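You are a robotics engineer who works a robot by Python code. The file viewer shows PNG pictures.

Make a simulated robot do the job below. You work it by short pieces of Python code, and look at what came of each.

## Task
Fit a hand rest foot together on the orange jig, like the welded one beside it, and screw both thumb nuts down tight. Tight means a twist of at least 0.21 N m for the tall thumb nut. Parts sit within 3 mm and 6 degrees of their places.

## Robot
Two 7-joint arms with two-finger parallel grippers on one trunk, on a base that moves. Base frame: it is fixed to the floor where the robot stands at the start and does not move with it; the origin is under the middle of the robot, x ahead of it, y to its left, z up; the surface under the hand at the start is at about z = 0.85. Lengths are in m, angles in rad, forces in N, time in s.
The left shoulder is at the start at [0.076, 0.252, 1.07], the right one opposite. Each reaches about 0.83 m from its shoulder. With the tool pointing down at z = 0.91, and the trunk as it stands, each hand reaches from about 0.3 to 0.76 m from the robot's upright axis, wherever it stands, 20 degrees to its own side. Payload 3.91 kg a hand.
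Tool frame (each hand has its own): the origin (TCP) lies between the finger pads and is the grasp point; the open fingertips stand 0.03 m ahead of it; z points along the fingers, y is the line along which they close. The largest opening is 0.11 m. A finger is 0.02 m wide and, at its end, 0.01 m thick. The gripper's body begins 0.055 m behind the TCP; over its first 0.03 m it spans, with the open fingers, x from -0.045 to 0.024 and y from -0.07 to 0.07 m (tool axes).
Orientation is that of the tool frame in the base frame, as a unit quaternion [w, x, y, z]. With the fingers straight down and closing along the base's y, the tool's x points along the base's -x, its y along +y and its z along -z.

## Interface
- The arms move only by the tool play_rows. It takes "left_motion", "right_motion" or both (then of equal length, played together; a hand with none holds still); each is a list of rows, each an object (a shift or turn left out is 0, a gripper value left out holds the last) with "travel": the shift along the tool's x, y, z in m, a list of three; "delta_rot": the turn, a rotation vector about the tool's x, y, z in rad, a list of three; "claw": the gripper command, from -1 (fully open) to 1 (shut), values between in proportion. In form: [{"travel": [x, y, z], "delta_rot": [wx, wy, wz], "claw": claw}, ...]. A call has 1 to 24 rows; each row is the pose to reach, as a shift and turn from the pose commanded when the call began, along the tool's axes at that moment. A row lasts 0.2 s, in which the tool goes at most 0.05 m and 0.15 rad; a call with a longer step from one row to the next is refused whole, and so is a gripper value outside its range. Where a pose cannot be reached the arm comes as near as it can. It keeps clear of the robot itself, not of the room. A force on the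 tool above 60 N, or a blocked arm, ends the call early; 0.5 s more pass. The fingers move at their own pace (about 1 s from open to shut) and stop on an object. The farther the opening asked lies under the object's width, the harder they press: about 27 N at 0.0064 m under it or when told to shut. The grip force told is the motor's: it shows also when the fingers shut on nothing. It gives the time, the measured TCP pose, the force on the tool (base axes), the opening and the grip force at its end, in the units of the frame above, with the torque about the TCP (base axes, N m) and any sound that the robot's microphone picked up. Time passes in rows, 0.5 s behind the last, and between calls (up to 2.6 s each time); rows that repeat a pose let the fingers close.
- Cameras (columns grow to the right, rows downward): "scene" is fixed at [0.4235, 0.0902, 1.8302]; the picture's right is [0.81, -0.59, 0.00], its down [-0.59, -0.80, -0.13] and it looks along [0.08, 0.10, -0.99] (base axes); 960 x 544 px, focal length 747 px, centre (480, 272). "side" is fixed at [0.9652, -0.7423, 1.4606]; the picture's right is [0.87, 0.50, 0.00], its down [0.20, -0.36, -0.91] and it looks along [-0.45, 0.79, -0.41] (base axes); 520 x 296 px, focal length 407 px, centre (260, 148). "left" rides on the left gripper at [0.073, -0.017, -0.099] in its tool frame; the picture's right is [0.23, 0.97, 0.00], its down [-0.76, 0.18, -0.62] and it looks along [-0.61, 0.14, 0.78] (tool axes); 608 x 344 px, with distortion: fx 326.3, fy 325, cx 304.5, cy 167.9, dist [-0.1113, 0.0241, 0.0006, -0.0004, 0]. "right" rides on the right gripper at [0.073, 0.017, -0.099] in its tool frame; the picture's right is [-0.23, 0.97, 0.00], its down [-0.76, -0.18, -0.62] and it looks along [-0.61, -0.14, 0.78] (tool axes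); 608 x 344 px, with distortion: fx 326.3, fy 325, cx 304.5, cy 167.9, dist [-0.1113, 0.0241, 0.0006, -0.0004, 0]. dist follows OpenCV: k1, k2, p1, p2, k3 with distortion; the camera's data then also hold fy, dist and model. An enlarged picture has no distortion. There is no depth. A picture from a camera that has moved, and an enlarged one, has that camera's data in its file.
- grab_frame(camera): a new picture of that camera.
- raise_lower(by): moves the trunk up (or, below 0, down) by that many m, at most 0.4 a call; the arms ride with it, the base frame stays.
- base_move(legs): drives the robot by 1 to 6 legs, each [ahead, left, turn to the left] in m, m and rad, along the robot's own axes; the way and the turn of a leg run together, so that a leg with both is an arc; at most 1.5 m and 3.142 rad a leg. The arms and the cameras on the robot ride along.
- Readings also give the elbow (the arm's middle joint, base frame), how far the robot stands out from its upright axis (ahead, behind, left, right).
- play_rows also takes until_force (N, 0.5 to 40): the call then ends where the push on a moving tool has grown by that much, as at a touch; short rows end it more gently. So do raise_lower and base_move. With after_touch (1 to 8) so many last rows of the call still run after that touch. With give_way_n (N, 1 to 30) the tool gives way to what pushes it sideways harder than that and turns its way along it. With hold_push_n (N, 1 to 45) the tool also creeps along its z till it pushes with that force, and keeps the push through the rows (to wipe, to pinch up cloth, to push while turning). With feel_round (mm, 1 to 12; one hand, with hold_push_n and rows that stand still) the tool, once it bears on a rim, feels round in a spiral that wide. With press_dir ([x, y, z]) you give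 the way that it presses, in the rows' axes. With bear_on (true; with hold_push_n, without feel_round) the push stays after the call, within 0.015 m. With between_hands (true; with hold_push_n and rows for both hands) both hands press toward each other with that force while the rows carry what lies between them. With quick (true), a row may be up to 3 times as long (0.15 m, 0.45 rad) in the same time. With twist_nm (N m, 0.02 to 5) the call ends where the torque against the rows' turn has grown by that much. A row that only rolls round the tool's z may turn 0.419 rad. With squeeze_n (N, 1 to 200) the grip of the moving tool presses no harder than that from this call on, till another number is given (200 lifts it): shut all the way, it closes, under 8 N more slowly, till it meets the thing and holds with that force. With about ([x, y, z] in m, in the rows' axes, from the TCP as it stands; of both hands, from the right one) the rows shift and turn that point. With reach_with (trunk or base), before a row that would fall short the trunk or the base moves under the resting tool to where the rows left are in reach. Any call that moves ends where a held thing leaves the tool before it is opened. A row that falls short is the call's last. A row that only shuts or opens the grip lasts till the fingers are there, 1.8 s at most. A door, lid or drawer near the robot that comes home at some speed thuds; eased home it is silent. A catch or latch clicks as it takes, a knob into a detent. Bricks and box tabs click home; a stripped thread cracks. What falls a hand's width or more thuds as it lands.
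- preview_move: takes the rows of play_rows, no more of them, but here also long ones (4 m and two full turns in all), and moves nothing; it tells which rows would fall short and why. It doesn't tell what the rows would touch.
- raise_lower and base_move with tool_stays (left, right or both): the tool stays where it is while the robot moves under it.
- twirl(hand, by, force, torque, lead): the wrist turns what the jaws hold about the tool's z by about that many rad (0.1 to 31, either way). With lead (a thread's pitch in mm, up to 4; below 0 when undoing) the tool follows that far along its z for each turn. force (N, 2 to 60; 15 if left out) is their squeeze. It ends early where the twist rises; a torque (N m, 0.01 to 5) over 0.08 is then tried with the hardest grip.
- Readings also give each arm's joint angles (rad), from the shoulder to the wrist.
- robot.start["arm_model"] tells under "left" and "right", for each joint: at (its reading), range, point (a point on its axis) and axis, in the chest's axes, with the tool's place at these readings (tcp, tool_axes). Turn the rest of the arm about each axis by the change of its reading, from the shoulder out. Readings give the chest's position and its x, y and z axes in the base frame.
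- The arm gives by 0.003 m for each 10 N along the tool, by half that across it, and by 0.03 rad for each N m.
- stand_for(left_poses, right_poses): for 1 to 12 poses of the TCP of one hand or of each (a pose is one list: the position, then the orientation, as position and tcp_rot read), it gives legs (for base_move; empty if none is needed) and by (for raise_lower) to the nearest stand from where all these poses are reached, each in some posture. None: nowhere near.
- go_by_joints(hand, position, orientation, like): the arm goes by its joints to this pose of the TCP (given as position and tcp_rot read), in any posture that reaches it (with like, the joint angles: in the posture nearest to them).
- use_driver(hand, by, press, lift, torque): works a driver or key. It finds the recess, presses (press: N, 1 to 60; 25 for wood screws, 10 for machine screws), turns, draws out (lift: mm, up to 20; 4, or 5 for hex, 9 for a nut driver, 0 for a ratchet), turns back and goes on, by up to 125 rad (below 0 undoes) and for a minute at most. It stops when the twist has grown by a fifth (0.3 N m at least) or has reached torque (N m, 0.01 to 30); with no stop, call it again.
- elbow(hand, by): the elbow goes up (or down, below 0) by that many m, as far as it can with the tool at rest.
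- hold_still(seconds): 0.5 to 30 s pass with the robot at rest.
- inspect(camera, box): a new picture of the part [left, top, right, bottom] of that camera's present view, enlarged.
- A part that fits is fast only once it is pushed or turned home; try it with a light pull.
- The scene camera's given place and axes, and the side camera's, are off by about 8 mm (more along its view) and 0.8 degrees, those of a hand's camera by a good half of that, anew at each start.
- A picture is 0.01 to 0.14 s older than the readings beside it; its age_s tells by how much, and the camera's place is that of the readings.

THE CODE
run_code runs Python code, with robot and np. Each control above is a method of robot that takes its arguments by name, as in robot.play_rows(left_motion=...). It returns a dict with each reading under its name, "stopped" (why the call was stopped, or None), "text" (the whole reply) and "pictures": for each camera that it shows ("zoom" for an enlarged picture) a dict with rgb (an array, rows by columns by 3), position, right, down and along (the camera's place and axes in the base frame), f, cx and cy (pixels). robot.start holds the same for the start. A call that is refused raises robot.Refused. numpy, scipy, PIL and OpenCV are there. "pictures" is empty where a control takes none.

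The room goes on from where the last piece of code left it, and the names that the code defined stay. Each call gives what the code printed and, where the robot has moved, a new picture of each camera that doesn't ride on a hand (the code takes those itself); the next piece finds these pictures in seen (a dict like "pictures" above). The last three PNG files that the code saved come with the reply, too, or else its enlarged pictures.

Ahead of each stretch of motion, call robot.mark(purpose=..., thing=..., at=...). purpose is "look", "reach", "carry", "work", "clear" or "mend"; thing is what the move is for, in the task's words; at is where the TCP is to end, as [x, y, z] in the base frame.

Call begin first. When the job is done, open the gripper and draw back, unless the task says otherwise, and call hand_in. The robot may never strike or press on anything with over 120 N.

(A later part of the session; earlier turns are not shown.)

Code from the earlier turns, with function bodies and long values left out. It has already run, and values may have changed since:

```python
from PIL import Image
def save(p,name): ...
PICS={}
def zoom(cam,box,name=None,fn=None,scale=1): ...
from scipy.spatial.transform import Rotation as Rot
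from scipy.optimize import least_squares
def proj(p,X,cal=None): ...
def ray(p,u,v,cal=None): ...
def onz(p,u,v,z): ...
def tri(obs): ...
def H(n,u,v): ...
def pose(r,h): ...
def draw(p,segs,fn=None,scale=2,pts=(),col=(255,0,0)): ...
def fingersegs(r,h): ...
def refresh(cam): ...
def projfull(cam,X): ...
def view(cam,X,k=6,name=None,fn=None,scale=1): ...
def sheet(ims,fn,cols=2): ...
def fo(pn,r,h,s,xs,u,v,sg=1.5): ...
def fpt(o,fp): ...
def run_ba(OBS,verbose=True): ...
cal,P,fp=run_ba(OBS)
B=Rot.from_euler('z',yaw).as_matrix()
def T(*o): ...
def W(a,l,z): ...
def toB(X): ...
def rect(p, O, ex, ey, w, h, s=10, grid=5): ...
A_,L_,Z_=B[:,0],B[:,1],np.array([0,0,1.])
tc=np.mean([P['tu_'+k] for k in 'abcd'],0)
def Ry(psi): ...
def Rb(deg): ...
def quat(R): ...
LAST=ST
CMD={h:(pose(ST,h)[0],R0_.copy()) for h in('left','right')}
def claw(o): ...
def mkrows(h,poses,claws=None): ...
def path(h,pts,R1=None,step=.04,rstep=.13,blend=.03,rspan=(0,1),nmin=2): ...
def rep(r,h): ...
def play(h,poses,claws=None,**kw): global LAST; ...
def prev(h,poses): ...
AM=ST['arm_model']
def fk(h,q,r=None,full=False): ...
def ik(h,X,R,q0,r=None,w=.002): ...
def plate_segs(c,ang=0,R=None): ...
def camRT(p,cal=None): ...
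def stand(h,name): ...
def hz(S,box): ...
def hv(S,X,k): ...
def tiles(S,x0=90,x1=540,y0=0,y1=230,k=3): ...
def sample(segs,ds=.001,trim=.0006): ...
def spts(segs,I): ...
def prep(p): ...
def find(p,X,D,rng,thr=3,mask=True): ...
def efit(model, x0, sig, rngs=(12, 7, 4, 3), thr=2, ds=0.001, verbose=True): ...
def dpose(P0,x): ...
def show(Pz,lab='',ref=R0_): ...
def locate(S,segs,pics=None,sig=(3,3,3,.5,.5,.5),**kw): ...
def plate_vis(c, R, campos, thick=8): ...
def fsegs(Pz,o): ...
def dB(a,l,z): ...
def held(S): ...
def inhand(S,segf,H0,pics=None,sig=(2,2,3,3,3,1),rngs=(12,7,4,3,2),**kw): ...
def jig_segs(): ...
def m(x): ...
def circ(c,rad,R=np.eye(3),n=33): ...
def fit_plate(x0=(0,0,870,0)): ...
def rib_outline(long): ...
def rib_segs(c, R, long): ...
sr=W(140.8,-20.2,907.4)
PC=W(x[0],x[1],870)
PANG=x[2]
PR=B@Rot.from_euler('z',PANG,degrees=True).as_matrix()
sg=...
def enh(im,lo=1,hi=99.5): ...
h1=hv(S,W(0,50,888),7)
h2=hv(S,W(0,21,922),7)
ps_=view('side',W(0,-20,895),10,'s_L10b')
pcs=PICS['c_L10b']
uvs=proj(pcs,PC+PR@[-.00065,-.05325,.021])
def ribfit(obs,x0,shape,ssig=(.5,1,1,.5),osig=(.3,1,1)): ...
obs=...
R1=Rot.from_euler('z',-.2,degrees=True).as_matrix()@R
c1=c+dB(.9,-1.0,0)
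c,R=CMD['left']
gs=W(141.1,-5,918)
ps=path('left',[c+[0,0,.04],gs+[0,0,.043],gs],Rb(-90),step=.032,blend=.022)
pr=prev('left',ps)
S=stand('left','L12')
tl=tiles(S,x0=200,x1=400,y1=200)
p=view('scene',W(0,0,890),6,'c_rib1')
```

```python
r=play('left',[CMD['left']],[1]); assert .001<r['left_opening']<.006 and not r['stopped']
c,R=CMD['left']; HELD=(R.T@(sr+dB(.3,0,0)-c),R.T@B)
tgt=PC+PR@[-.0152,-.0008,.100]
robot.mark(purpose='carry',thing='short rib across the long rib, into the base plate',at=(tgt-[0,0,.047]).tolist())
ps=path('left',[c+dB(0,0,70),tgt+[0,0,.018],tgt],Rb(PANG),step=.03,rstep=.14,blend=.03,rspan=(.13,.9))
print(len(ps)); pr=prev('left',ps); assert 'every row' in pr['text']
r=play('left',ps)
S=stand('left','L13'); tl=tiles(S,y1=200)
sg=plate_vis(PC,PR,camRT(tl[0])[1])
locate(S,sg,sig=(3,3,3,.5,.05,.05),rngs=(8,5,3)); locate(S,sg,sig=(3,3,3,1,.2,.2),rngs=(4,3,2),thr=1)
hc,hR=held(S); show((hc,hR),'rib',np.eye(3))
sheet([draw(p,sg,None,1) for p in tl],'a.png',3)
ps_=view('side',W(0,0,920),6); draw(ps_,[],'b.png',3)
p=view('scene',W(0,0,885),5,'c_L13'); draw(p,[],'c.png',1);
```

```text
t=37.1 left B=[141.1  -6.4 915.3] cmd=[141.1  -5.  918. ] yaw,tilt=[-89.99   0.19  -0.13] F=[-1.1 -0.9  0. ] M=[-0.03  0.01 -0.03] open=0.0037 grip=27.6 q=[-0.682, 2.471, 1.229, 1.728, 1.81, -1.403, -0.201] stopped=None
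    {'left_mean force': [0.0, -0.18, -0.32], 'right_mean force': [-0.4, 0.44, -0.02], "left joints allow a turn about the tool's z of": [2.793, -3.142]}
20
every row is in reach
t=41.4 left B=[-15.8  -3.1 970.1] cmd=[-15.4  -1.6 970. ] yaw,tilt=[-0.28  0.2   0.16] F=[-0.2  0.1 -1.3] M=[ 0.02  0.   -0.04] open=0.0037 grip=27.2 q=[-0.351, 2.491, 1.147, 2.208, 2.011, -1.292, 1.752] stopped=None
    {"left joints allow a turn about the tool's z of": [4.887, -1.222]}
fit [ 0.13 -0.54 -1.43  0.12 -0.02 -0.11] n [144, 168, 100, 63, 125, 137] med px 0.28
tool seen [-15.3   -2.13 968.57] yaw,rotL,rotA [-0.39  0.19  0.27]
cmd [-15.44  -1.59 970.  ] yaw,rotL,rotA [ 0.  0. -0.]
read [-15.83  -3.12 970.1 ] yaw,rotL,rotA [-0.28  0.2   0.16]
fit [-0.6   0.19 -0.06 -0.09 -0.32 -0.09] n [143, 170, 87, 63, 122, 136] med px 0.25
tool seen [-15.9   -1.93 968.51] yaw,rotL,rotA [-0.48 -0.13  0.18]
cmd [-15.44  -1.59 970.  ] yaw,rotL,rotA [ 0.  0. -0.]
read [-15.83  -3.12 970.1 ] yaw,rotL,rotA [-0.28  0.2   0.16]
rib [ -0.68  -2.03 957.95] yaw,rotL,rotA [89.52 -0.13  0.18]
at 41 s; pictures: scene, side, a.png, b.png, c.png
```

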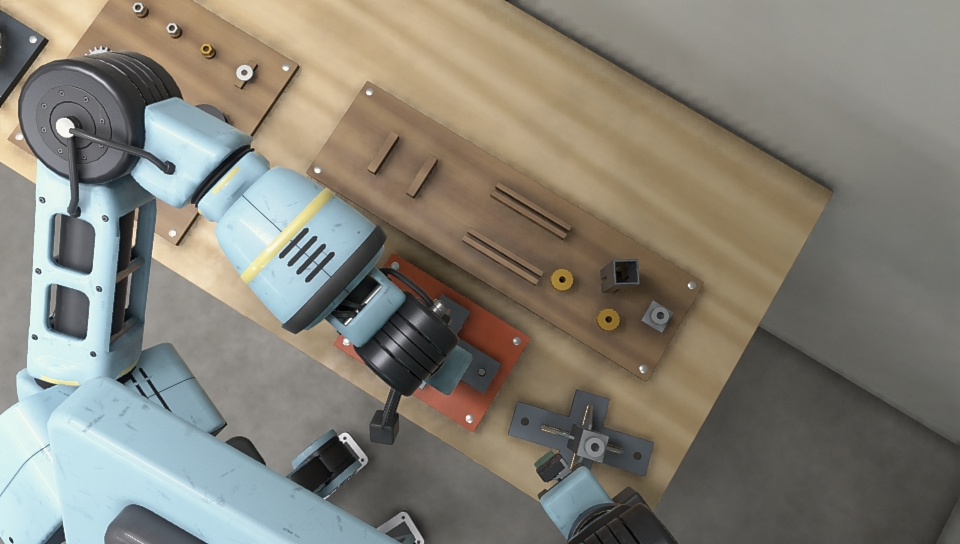

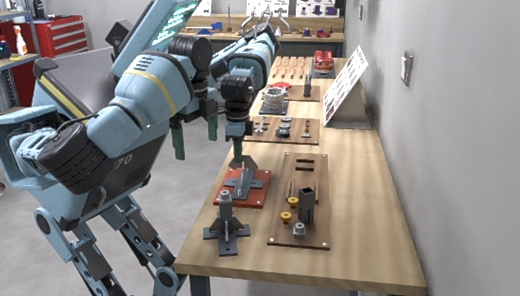

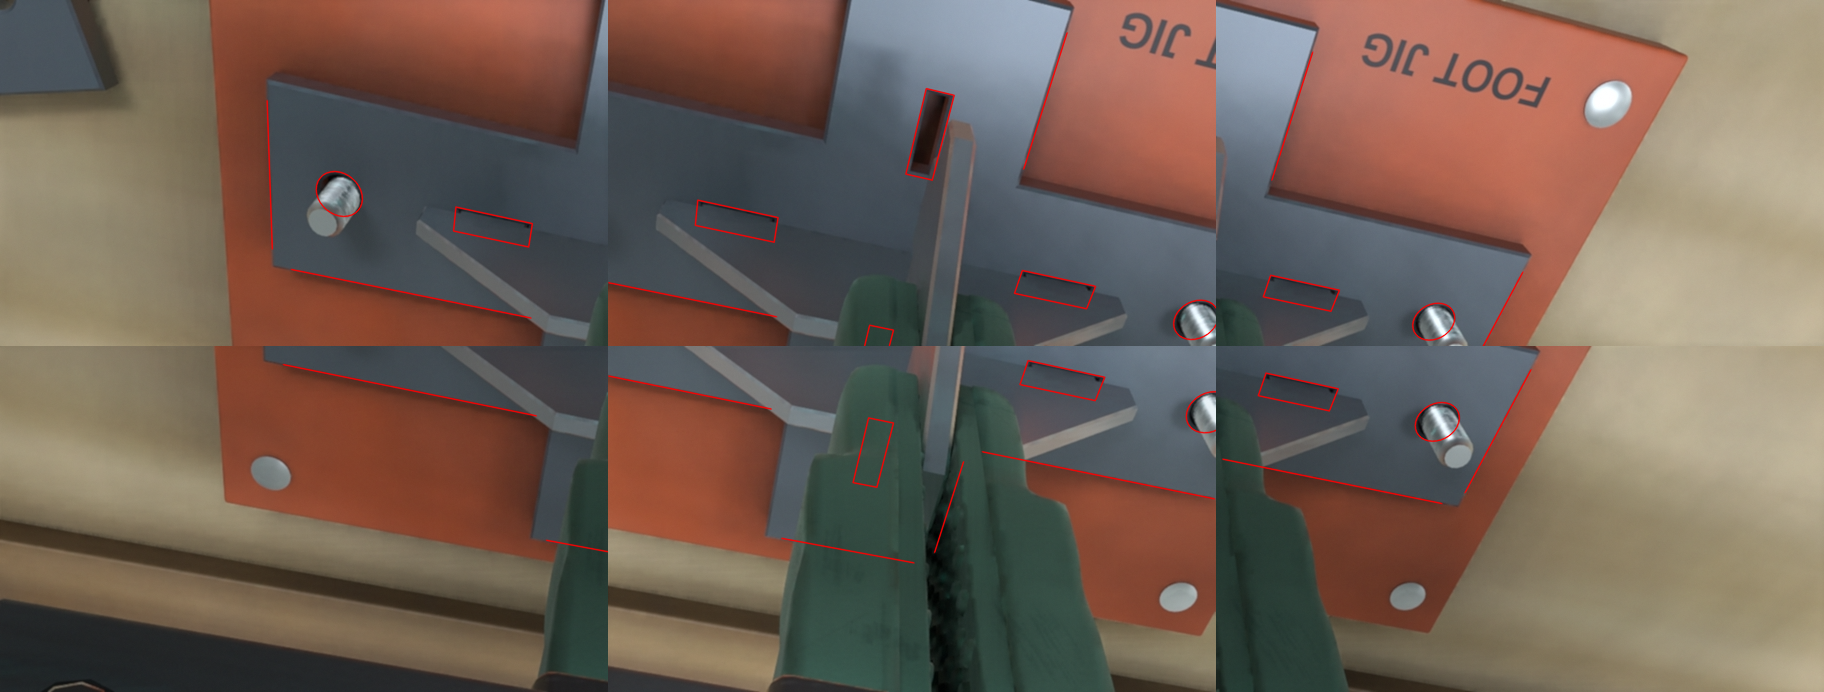

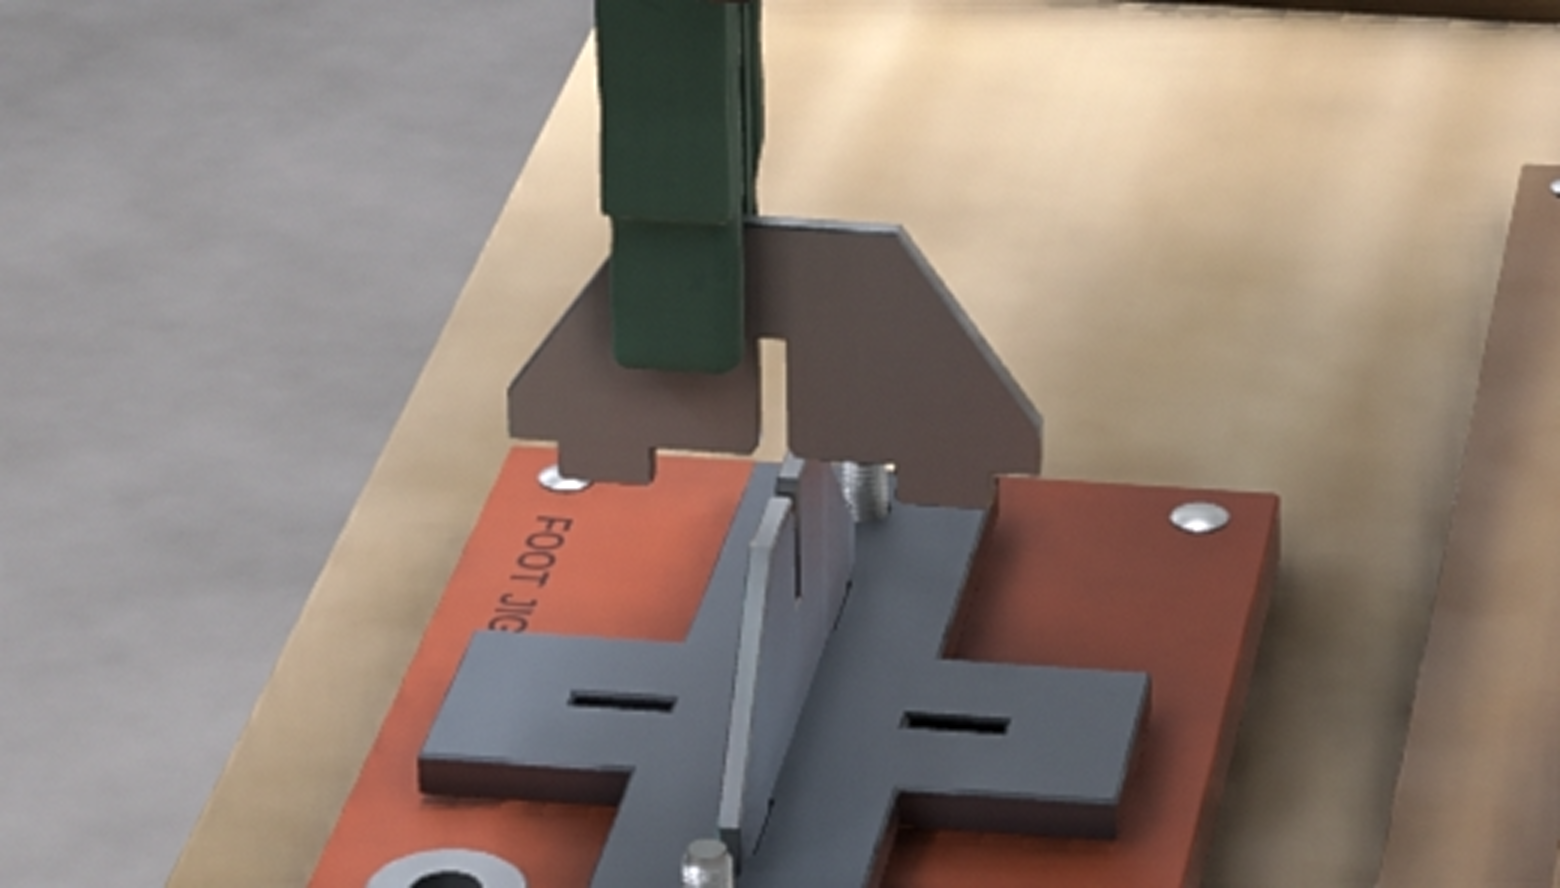

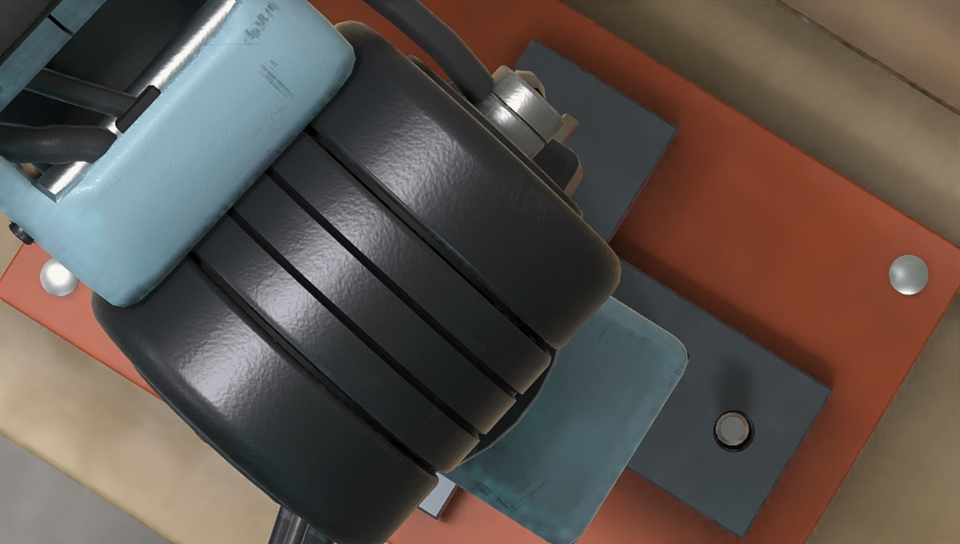

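```python
h1=hv(S,W(-44,-2,922),7); h2=hv(S,W(-21,-2,958),7)
sheet([enh(draw(h1,[],None,2)),enh(draw(h2,[],None,2))],'a.png',1)
ps2=view('side',W(0,0,925),8)
Image.fromarray(enh(rect(ps2,PC+PR@[0,-.003,.055],A_,-Z_,100,80,14))).save('b.png')
```

```text
at 41 s; pictures: a.png, b.png
```

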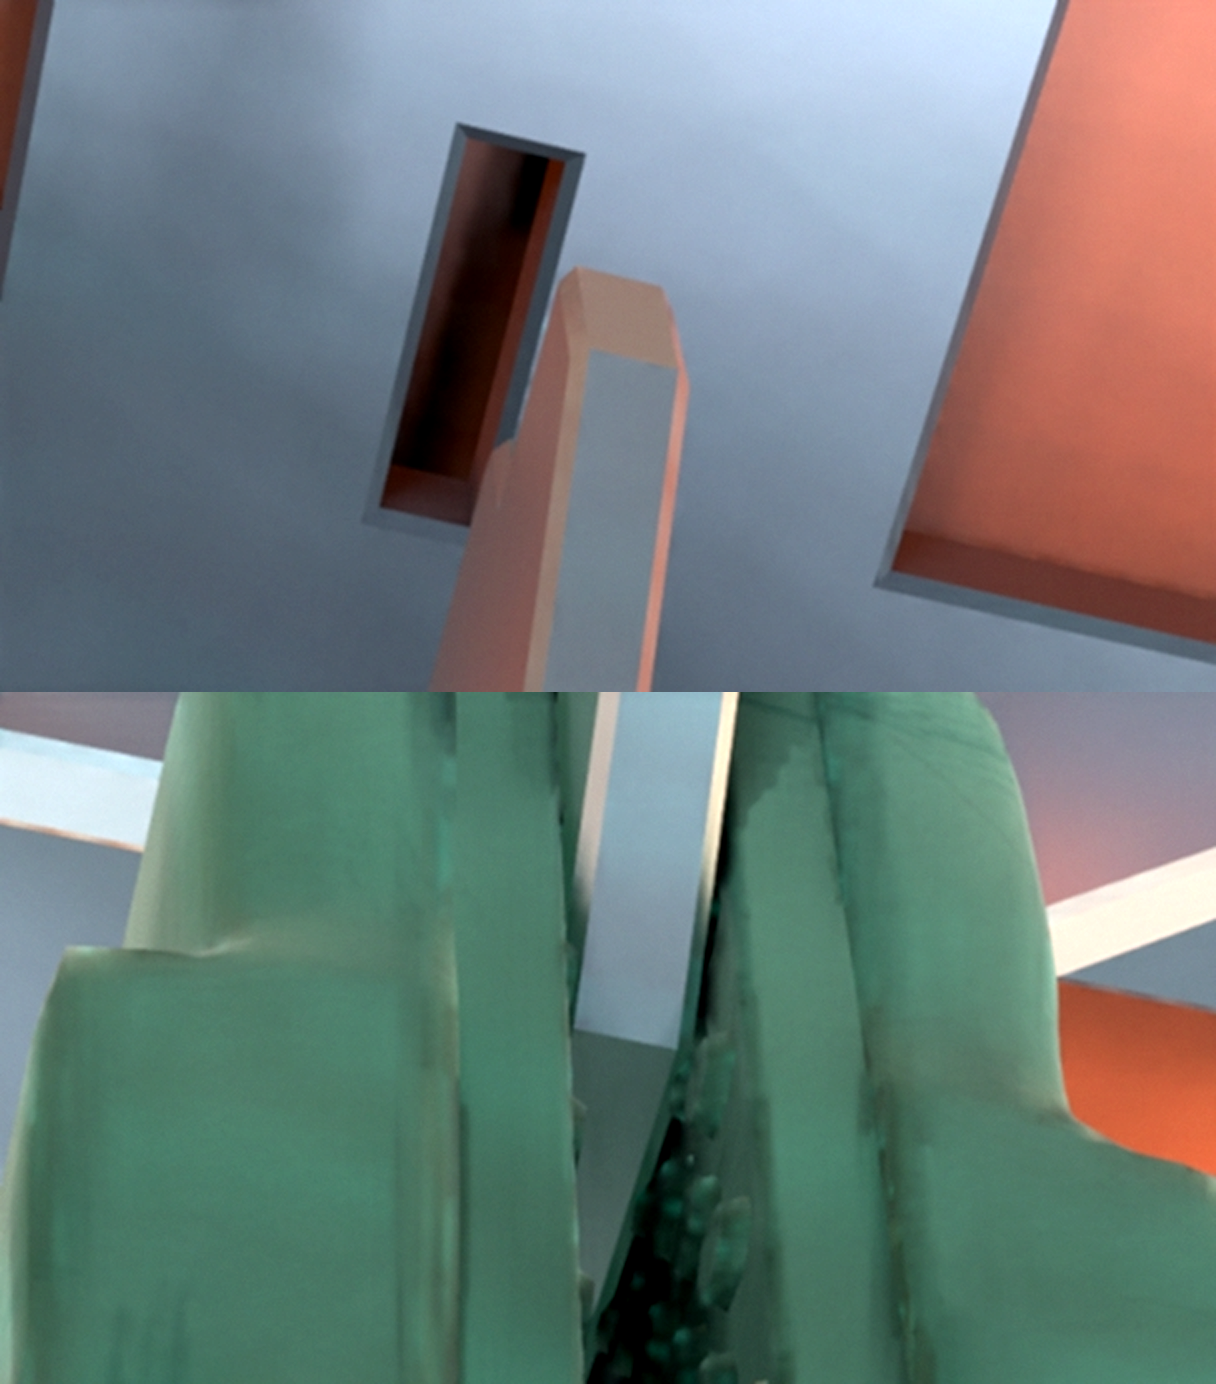

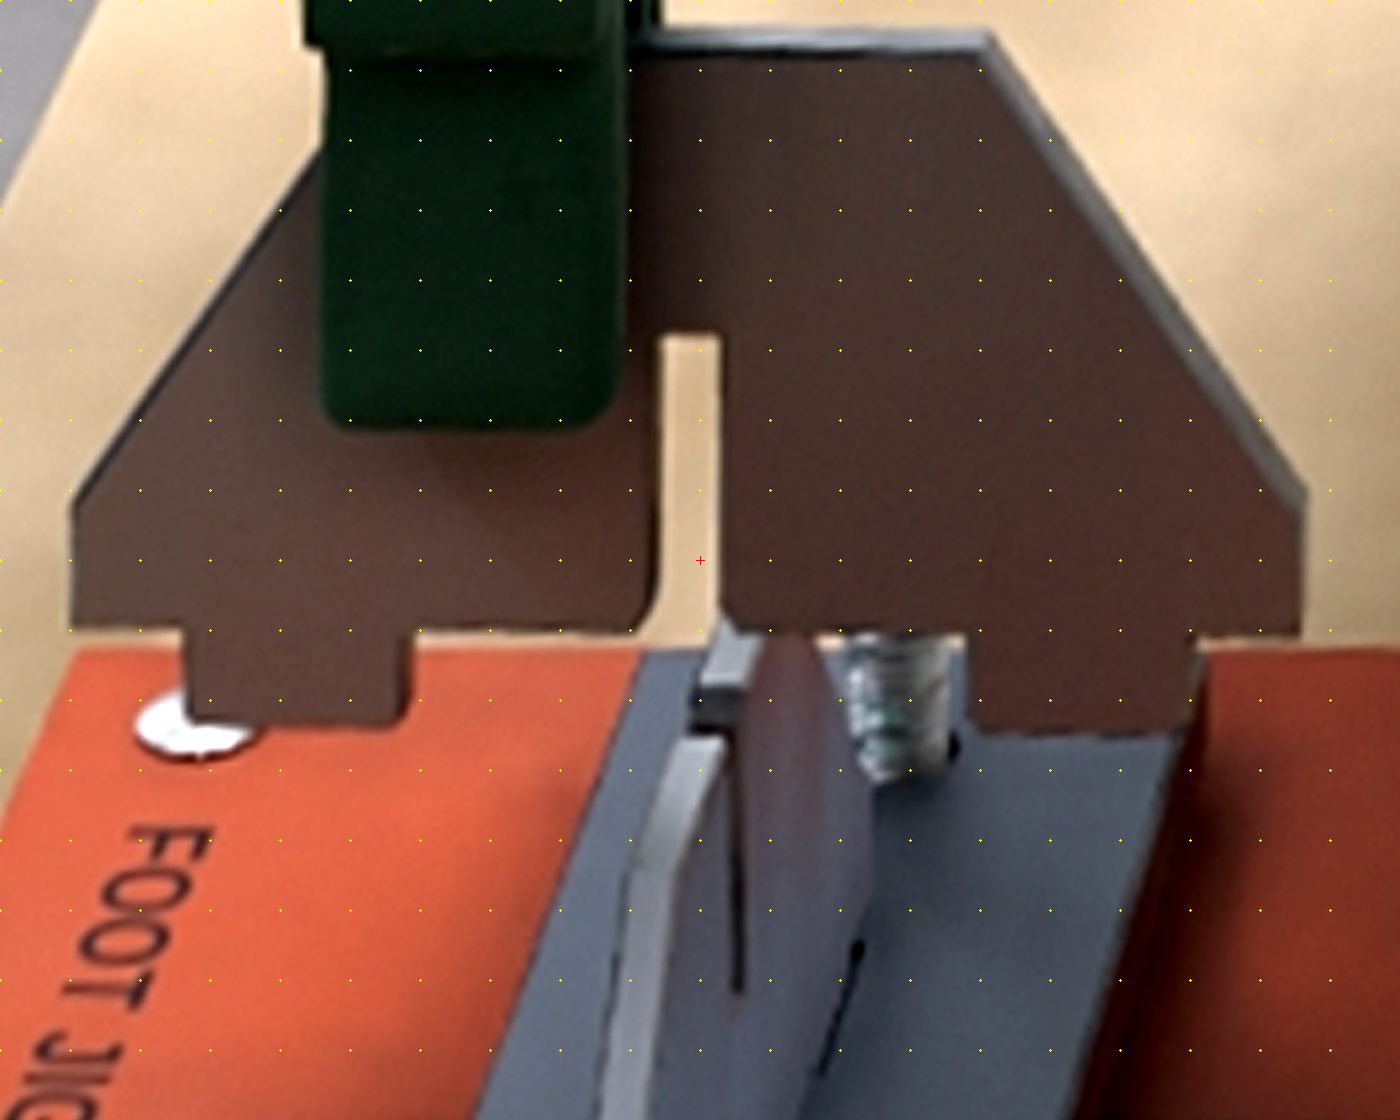

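```python
def toP(X): return ((X-PC)@PR*1000).round(2)
print('slot',toP(onz(h1,457/2,122/2,.870)),toP(onz(h1,586/2,153/2,.870)),toP(onz(h1,362/2,521/2,.870)))
print('shoulder',toP(onz(h1,634/2,358.5/2,.870+.0585)),'bottom',toP(onz(h1,619/2,277/2,.870+.0498)),'top',toP(onz(h2,625.5/2,347/2,.870+.0913)))
```

```text
slot [-37.22  -3.02   0.  ] [-37.22   2.92   0.  ] [-19.07  -2.99   0.  ]
shoulder [-45.78  -1.    58.5 ] bottom [-45.81  -0.99  49.8 ] top [-22.74  -1.23  91.3 ]
at 41 s; pictures: none, as the robot has not moved
```

```python
c,R=CMD['left']; R1=Rot.from_euler('z',.2,degrees=True).as_matrix()@R; c1=c+dB(1.35,.8,0)
zs=[2,6,10,14,18,22,25,28,31,34,37,40,42,44,46,48,49.5,51,52.5,54]
r=play('left',[(c1+dB(0,0,-z),R1) for z in zs],until_force=6)
S=stand('left','L14'); tl=tiles(S,y1=200)
sg=plate_vis(PC,PR,camRT(tl[0])[1])
locate(S,sg,sig=(3,3,3,.5,.05,.05),rngs=(16,10,6,3)); locate(S,sg,sig=(3,3,3,1,.2,.2),rngs=(4,3,2),thr=1)
sheet([draw(p,sg,None,1) for p in tl],'a.png',3)
p=view('side',W(0,0,890),8); draw(p,[],'c.png',2.5);
```

```text
t=45.8 left B=[-13.9  -1.8 921.4] cmd=[-13.9  -1.8 921.4] yaw,tilt=[0.08 0.09 0.13] F=[0.7 0.4 0. ] M=[ 0.02 -0.07 -0.01] open=0.0037 grip=27.2 q=[-0.475, 2.489, 1.129, 2.244, 1.857, -1.246, 1.827] stopped=stopped in row 20 (left hand): the force on the tool changed by as much as was asked; the commanded pose now lies on the row's line, as far along as the tool got
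    {"left joints allow a turn about the tool's z of": [4.887, -1.222], 'stopped in row 20 (left hand)': "the force on the tool changed by as much as was asked; the commanded pose now lies on the row's line, as far along as the tool got"}
fit [-0.73  1.33 -1.41 -0.24 -0.   -0.24] n [80, 70, 27, 116, 88, 124] med px 0.32
tool seen [-14.65  -0.5  919.99] yaw,rotL,rotA [-0.16  0.09 -0.11]
cmd [-13.92  -1.83 921.4 ] yaw,rotL,rotA [0.08 0.09 0.13]
read [-13.92  -1.83 921.4 ] yaw,rotL,rotA [0.08 0.09 0.13]
fit [-0.04  0.12 -0.06 -0.08 -0.09 -0.08] n [84, 51, 27, 119, 92, 123] med px 0.25
tool seen [-14.7   -0.38 919.93] yaw,rotL,rotA [-0.24  0.   -0.19]
cmd [-13.92  -1.83 921.4 ] yaw,rotL,rotA [0.08 0.09 0.13]
read [-13.92  -1.83 921.4 ] yaw,rotL,rotA [0.08 0.09 0.13]
at 46 s; pictures: scene, side, a.png, c.png
```

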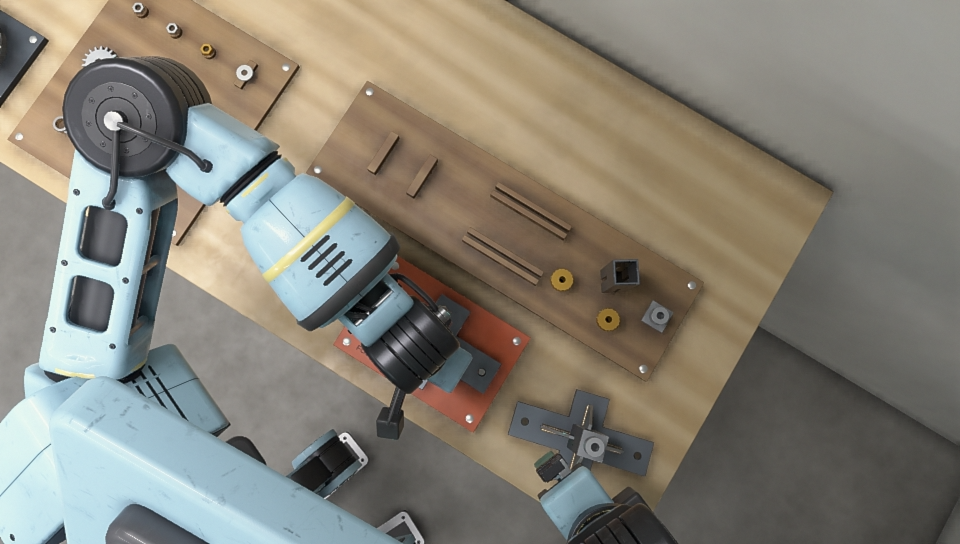

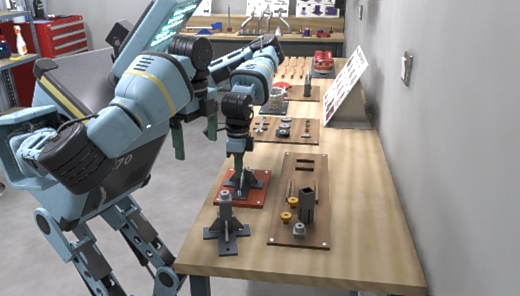

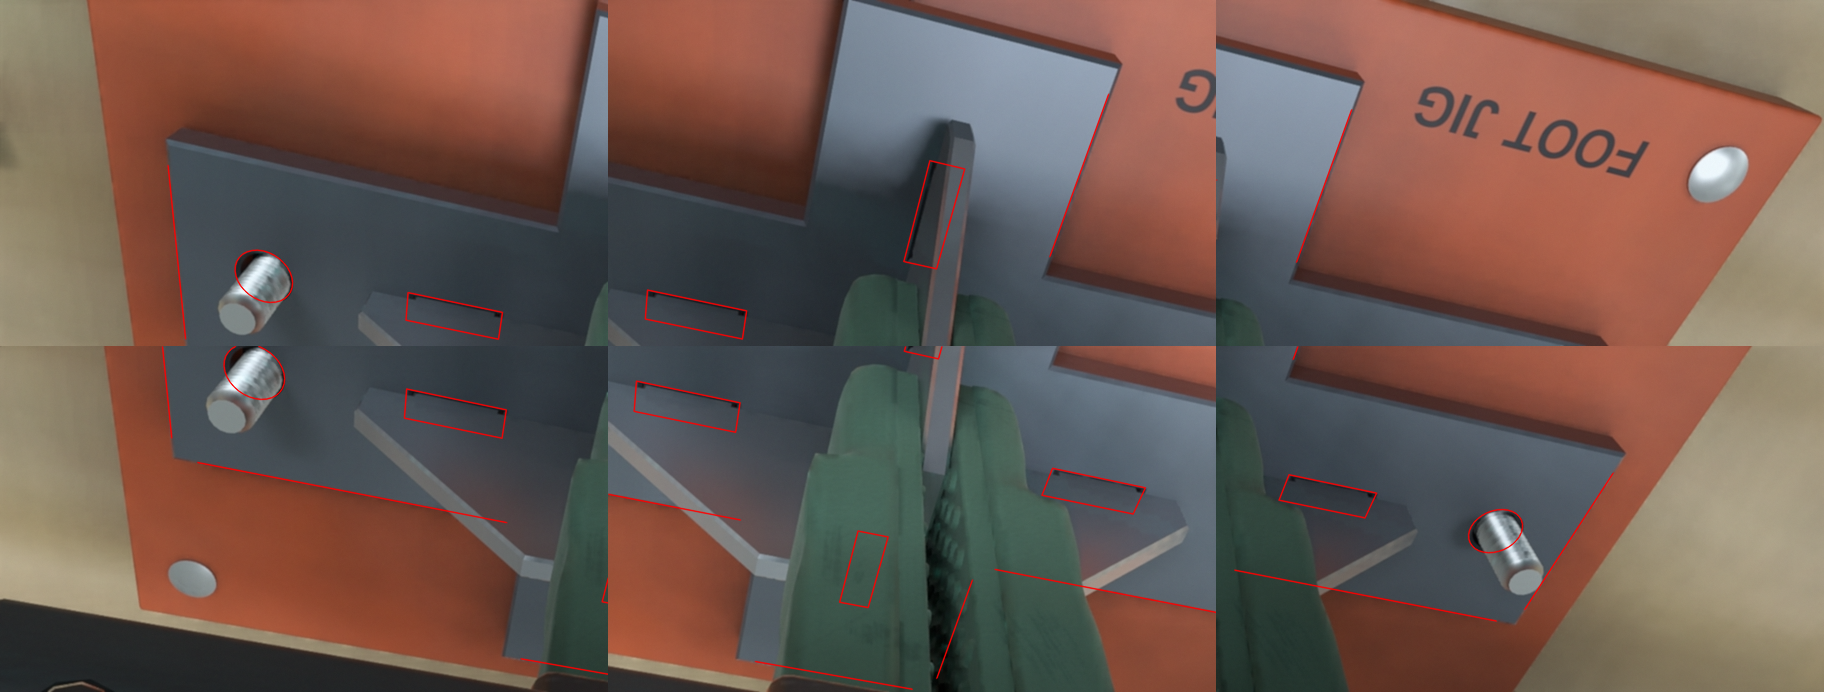

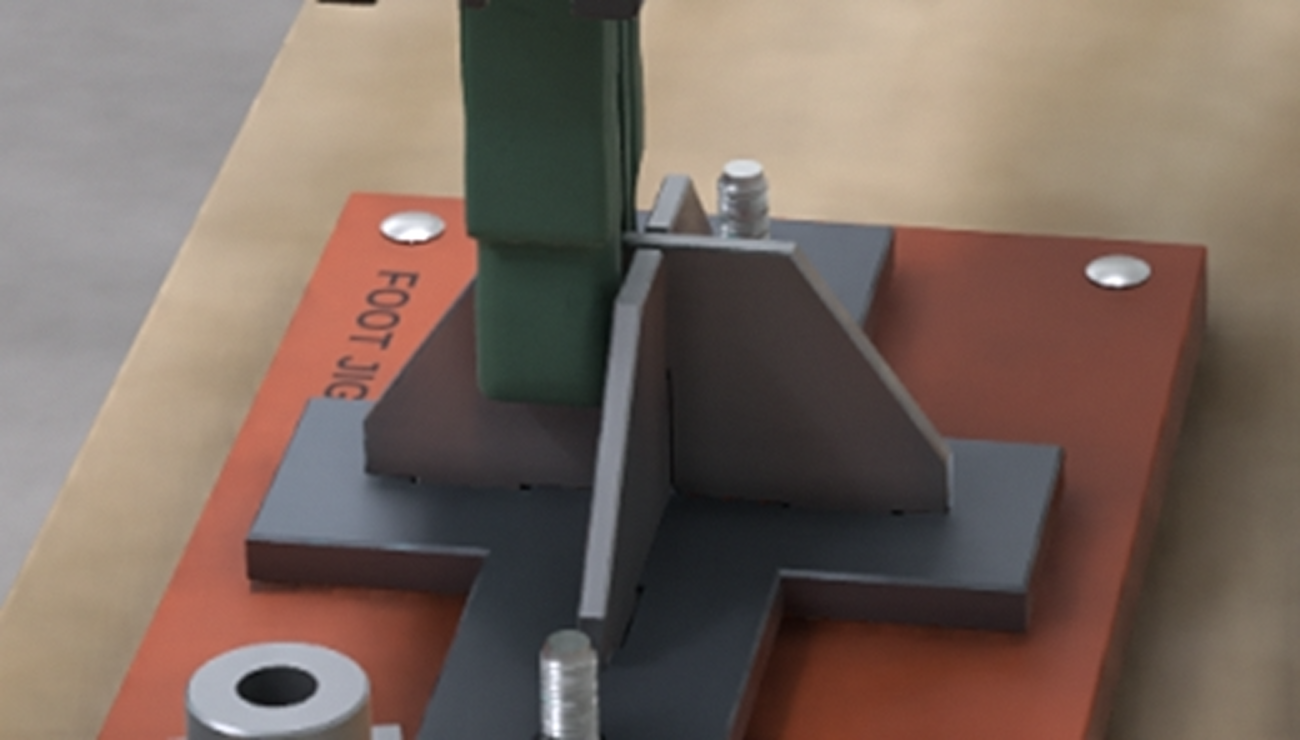

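```python
CMD['left']=(c1+dB(0,0,-48.8),R1); c,R=CMD['left']
park=np.array([.40,.31,1.06])
robot.mark(purpose='clear',thing='short rib',at=park.tolist())
r=play('left',[(c,R)],[claw(.022)])
ps=path('left',[c+[0,0,.07],park],Ry(0),step=.04,blend=.03,rspan=(.25,1))
n=len(ps); r=play('left',ps,[claw(.022) if i<3 else -1 for i in range(n)])
for th in(0,.2,.3,.377):
    Rz=Rot.from_euler('z',th).as_matrix(); rr={'chest axes':(Rz@np.array(LAST['chest axes']).T).T,'chest position':Rz@LAST['chest position']}
    q=np.array(AM['right']['at']); print('turn',th)
    for n,X,d in [('tube',W(188,-158,950),-57),('tube up',W(188,-158,1010),-57),('jig',W(0,0,1010),0),('jig',W(0,0,960),-90),('cap',W(176,-228,908),0),('nut1',W(152,-100,905),0),('nut2',W(139,-176,905),0),('stR',W(0,-74,917),-90),('stL',W(0,74,917),-90)]:
        q,e,m_=ik('right',X,Rb(d),q,rr); print('  ',n,d,q.round(2),round(e*1000,1),m_.min().round(2),m_.argmin()+1)
p=view('scene',W(0,0,890),6,'c_rib2'); Image.fromarray(rect(p,PC+[0,0,.042],-L_,-A_,120,96,10)).save('a.png')
x=efit(lambda x:[(p,plate_segs(W(x[0],x[1],870),np.radians(x[2])))],[-.24,-.79,0],[2,2,2],rngs=(3,2))
p=view('side',tc-[0,0,.045],5.5,'s_tube'); Image.fromarray(enh(draw(p,[],None,2.5))).save('b.png')
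```

```text
t=46.4 left B=[-14.   -1.8 921.4] cmd=[-14.1  -0.8 921.2] yaw,tilt=[0.08 0.09 0.13] F=[0.5 0.  1.4] M=[-0.01 -0.02  0.01] open=0.0214 grip=0.0 q=[-0.475, 2.489, 1.129, 2.244, 1.857, -1.246, 1.829] stopped=None
    {'left_mean force': [-0.04, -0.13, -0.03], 'right_mean force': [0.11, -0.12, -0.09], "left joints allow a turn about the tool's z of": [4.887, -1.222]}
t=48.7 left B=[  58.3  145.8 1059.3] cmd=[  58.1  147.2 1060. ] yaw,tilt=[-21.71   0.    -0.  ] F=[ 0.4 -1.  -0.2] M=[ 0.04 -0.01  0.  ] open=0.1096 grip=0.0 q=[-0.243, 2.025, 1.262, 2.084, 2.046, -1.752, 0.956] stopped=None
    {"left joints allow a turn about the tool's z of": [4.014, -2.094]}
turn 0
   tube -57 [ 2.26 -0.4  -1.57  0.26 -1.49  1.66 -1.86] 5.8 0.0 2
   tube up -57 [ 2.36 -0.4  -1.57  0.24 -1.43  1.74 -1.87] 13.7 0.0 2
   jig 0 [ 2.49 -0.2  -1.54  1.37 -1.22  1.6  -1.94] 0.0 0.2 2
   jig -90 [ 2.4  -0.2  -1.59  1.42 -1.3   1.54 -0.33] 0.0 0.2 2
   cap 0 [ 2.2  -0.12 -1.63  0.63 -1.47  1.59 -2.77] 0.1 0.23 7
   nut1 0 [ 2.21 -0.3  -1.63  0.7  -1.46  1.58 -2.53] 0.1 0.11 2
   nut2 0 [ 2.22 -0.05 -1.65  0.97 -1.44  1.55 -2.51] 0.0 0.35 2
   stR -90 [ 2.32  0.01 -1.65  1.61 -1.39  1.49 -0.36] 0.0 0.41 2
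   stL -90 [ 2.26 -0.4  -1.57  1.25 -1.44  1.55 -0.3 ] 5.0 0.0 2
turn 0.2
   tube -57 [ 2.31  0.11 -1.69  0.94 -1.37  1.6  -1.5 ] 0.0 0.41 6
   tube up -57 [ 2.41  0.07 -1.69  0.85 -1.29  1.68 -1.55] 0.0 0.32 6
   jig 0 [ 2.48  0.05 -1.55  1.6  -1.22  1.6  -1.76] 0.0 0.41 6
   jig -90 [ 2.4   0.05 -1.61  1.65 -1.3   1.53 -0.16] 0.0 0.45 2
   cap 0 [ 2.24  0.31 -1.67  1.12 -1.45  1.56 -2.52] 0.0 0.45 6
   nut1 0 [ 2.24  0.09 -1.67  1.14 -1.43  1.54 -2.28] 0.0 0.47 6
   nut2 0 [ 2.25  0.31 -1.68  1.32 -1.44  1.53 -2.31] 0.0 0.47 6
   stR -90 [ 2.32  0.26 -1.66  1.83 -1.4   1.49 -0.2 ] 0.0 0.52 6
   stL -90 [ 2.31 -0.17 -1.63  1.46 -1.38  1.5  -0.13] 0.0 0.23 2
turn 0.3
   tube -57 [ 2.33  0.3  -1.7   1.14 -1.37  1.59 -1.4 ] 0.0 0.42 6
   tube up -57 [ 2.43  0.27 -1.7   1.06 -1.3   1.67 -1.44] 0.0 0.33 6
   jig 0 [ 2.47  0.17 -1.55  1.7  -1.22  1.6  -1.68] 0.0 0.41 6
   jig -90 [ 2.4   0.18 -1.61  1.76 -1.31  1.53 -0.08] 0.0 0.47 6
   cap 0 [ 2.24  0.49 -1.67  1.28 -1.46  1.56 -2.43] 0.0 0.45 6
   nut1 0 [ 2.25  0.26 -1.68  1.31 -1.44  1.53 -2.19] 0.0 0.48 6
   nut2 0 [ 2.25  0.47 -1.67  1.46 -1.46  1.54 -2.24] 0.0 0.47 6
   stR -90 [ 2.31  0.4  -1.65  1.94 -1.41  1.5  -0.12] 0.0 0.51 6
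   stL -90 [ 2.31 -0.04 -1.64  1.57 -1.38  1.49 -0.04] 0.0 0.36 2
turn 0.377
   tube -57 [ 2.33  0.44 -1.69  1.27 -1.38  1.6  -1.33] 0.0 0.41 6
   tube up -57 [ 2.44  0.41 -1.7   1.2  -1.31  1.68 -1.37] 0.0 0.33 6
   jig 0 [ 2.47  0.27 -1.55  1.78 -1.22  1.61 -1.62] 0.0 0.4 6
   jig -90 [ 2.39  0.27 -1.61  1.84 -1.31  1.54 -0.02] 0.0 0.47 6
   cap 0 [ 2.24  0.63 -1.66  1.4  -1.48  1.56 -2.38] 0.0 0.44 6
   nut1 0 [ 2.26  0.39 -1.68  1.42 -1.45  1.53 -2.13] 0.0 0.48 6
   nut2 0 [ 2.25  0.6  -1.67  1.57 -1.47  1.55 -2.19] 0.0 0.46 6
   stR -90 [ 2.31  0.5  -1.65  2.01 -1.42  1.51 -0.07] 0.0 0.49 6
   stL -90 [ 2.32  0.05 -1.65  1.66 -1.39  1.49  0.02] 0.0 0.45 2
fit [-0.25 -0.85  0.  ] n [694] med px 0.73
at 49 s; pictures: scene, side, a.png, b.png
```

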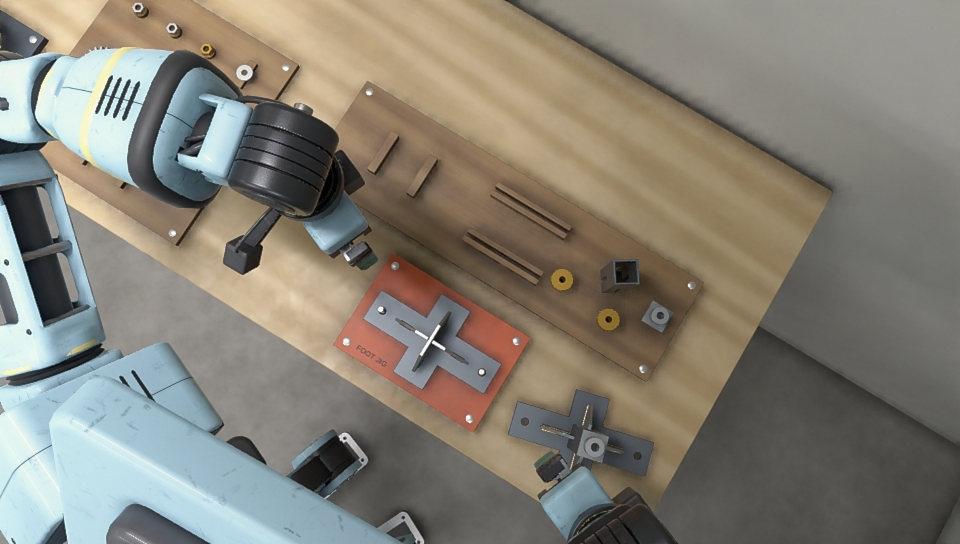

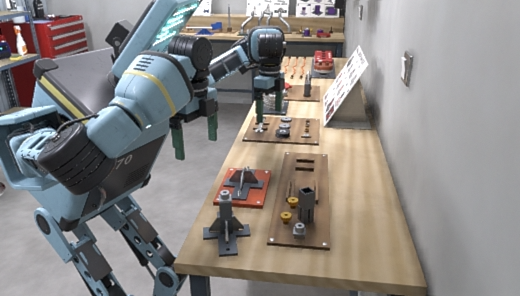

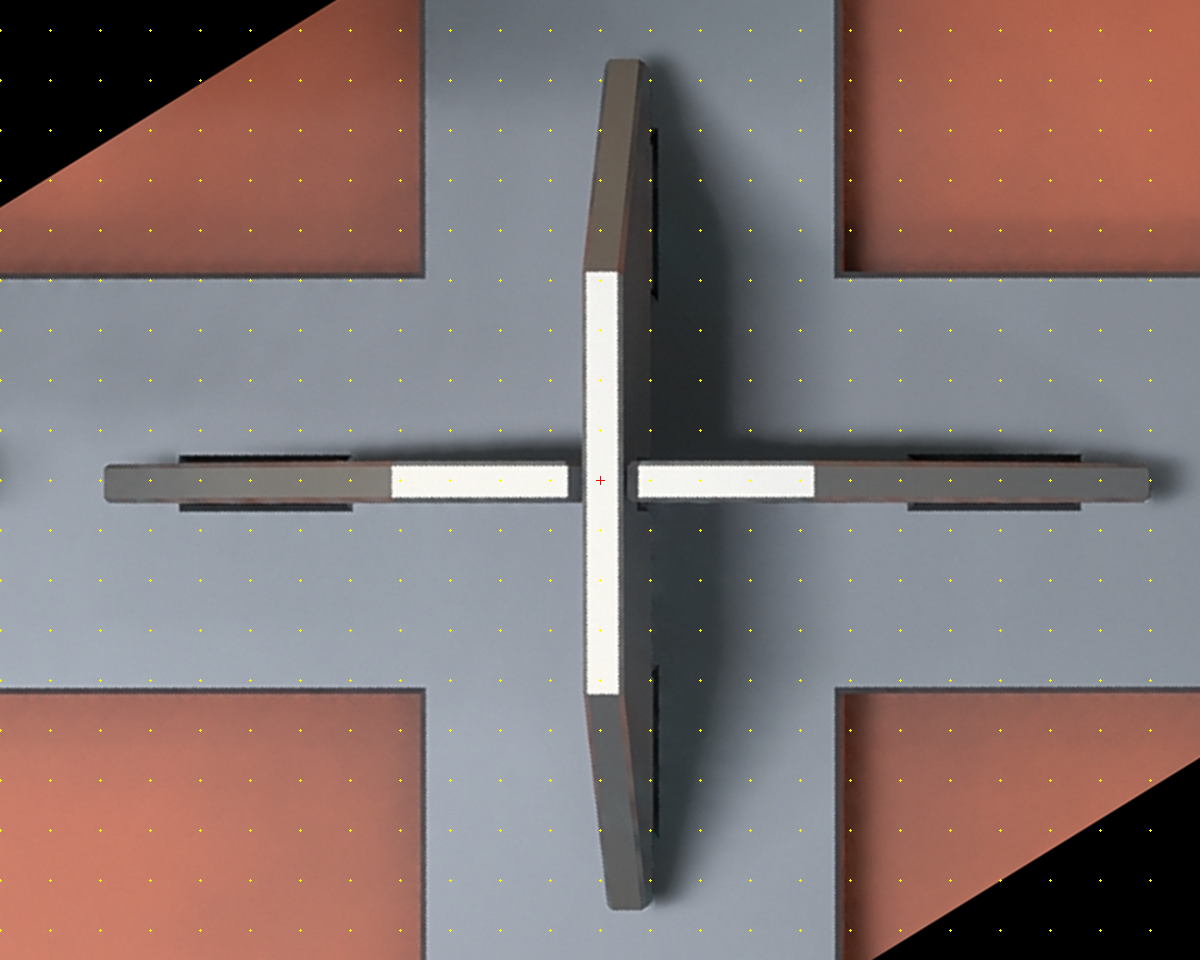

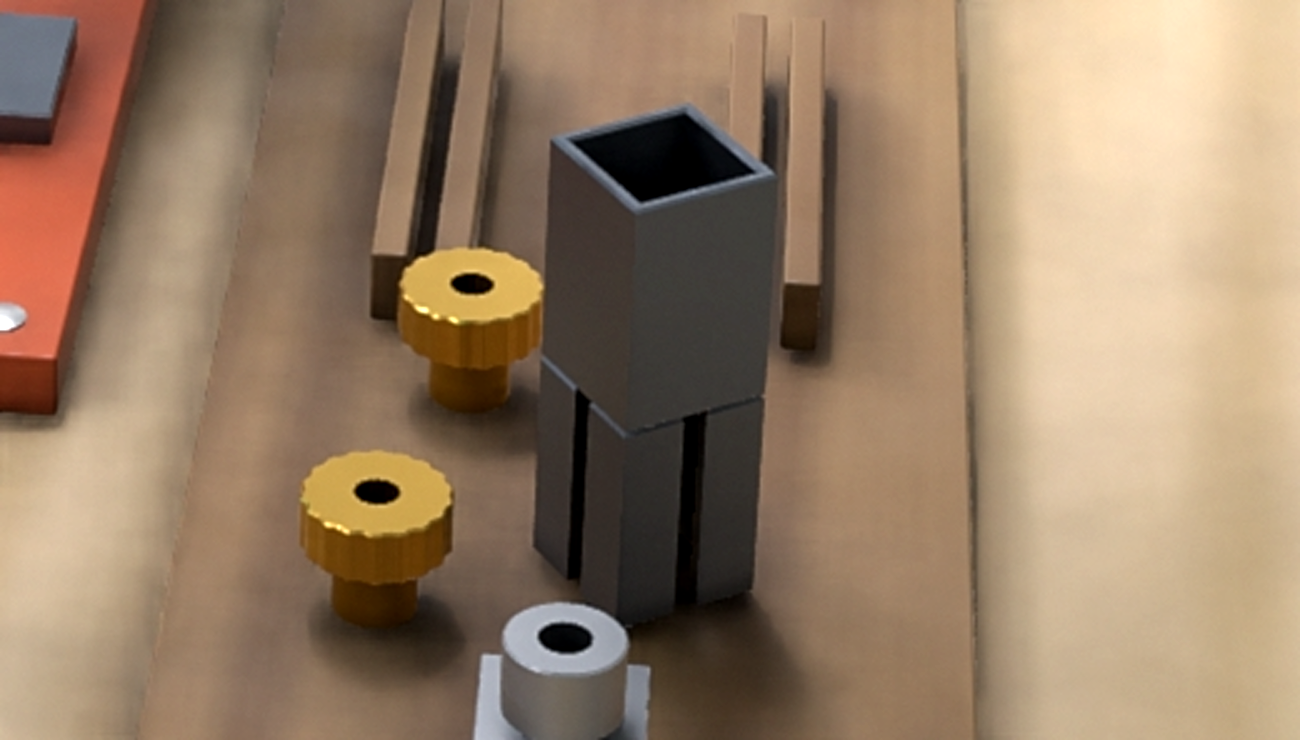

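```python
def sq(c,R,h,z=0): return np.array([[h,h,z],[h,-h,z],[-h,-h,z],[-h,h,z],[h,h,z]])/1000@R.T+c
def RZ(d): return B@Rot.from_euler('z',d,degrees=True).as_matrix()
x=efit(lambda x:[(PICS['c_tube'],[sq(W(x[0],x[1],948.6),RZ(x[2]),x[3]),sq(W(x[0],x[1],948.2),RZ(x[2]),x[4])])],[188.4,-157.8,33.8,14.8,12.7],[1,1,1,.5,.5],rngs=(3,2))
TU=W(x[0],x[1],948.6); TA=x[2]
robot.mark(purpose='reach',thing='slotted square tube',at=(TU+[0,0,.002]).tolist())
r=robot.base_move(legs=[[0,0,.32]]); LAST=r; print(r['stopped'],r['robot x, y, heading'])
for h in('left','right'): CMD[h]=pose(r,h)
rep(r,'right'); assert not r['stopped']
ps=path('right',[TU+[0,0,.085],TU+[0,0,.042]],Rb(TA-90),step=.045,blend=.04,rspan=(0,.9))
pr=prev('right',ps); assert 'every row' in pr['text']
r=play('right',ps,[claw(.05)]*len(ps))
S=stand('right','R1'); tl=tiles(S,x0=70,x1=520,y1=200)
def tube_segs(c,R,sw=2.4):
    S_=[sq(c,R,15),sq(c,R,15,-90),sq(c,R,15,-47.5)]
    for sx in(-1,1):
        for sy in(-1,1):
            S_.append(np.array([[15*sx,15*sy,0],[15*sx,15*sy,-90]])/1000@R.T+c)
            S_.append(np.array([[15*sx,sw*sy,-47.5],[15*sx,sw*sy,-90]])/1000@R.T+c)
            S_.append(np.array([[sw*sy,15*sx,-47.5],[sw*sy,15*sx,-90]])/1000@R.T+c)
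    return S_
lm=[circ(P['nu_1'],4.35),circ(P['nu_2'],4.35),circ(P['ca_t'],5),circ(P['ca_t'],10.7)]
sheet([draw(p,tube_segs(TU,RZ(TA))+lm,None,1) for p in tl],'a.png',3)
p=view('side',TU,6); draw(p,fsegs(S['pose'],r['right_opening']),'b.png',2);
```

```text
fit [ 188.17 -157.73   33.64   14.81   12.74] n [215] med px 0.22
None [-0.002, -0.0036, 0.322]
t=49.9 right B=[  -8.5  -97.2 1108.2] cmd=[  -8.5  -97.2 1108.2] yaw,tilt=[-3.07  0.02 -0.11] F=[ 0.8 -0.3  0.3] M=[-0.01  0.01  0.  ] open=0.1101 grip=0.1 q=[2.37, 0.393, -1.145, 1.78, -1.211, 2.014, -1.621] stopped=None
every row is in reach
t=52.4 right B=[ 187.4 -159.5  989.9] cmd=[ 188.2 -157.7  990.6] yaw,tilt=[-56.4   -0.06   0.25] F=[-0.9 -0.2  0. ] M=[-0.01 -0.03  0.01] open=0.0503 grip=0.2 q=[2.361, 0.339, -1.63, 1.138, -1.374, 1.677, -1.405] stopped=None
    {"right joints allow a turn about the tool's z of": [4.712, -1.571]}
at 52 s; pictures: scene, side, a.png, b.png
```

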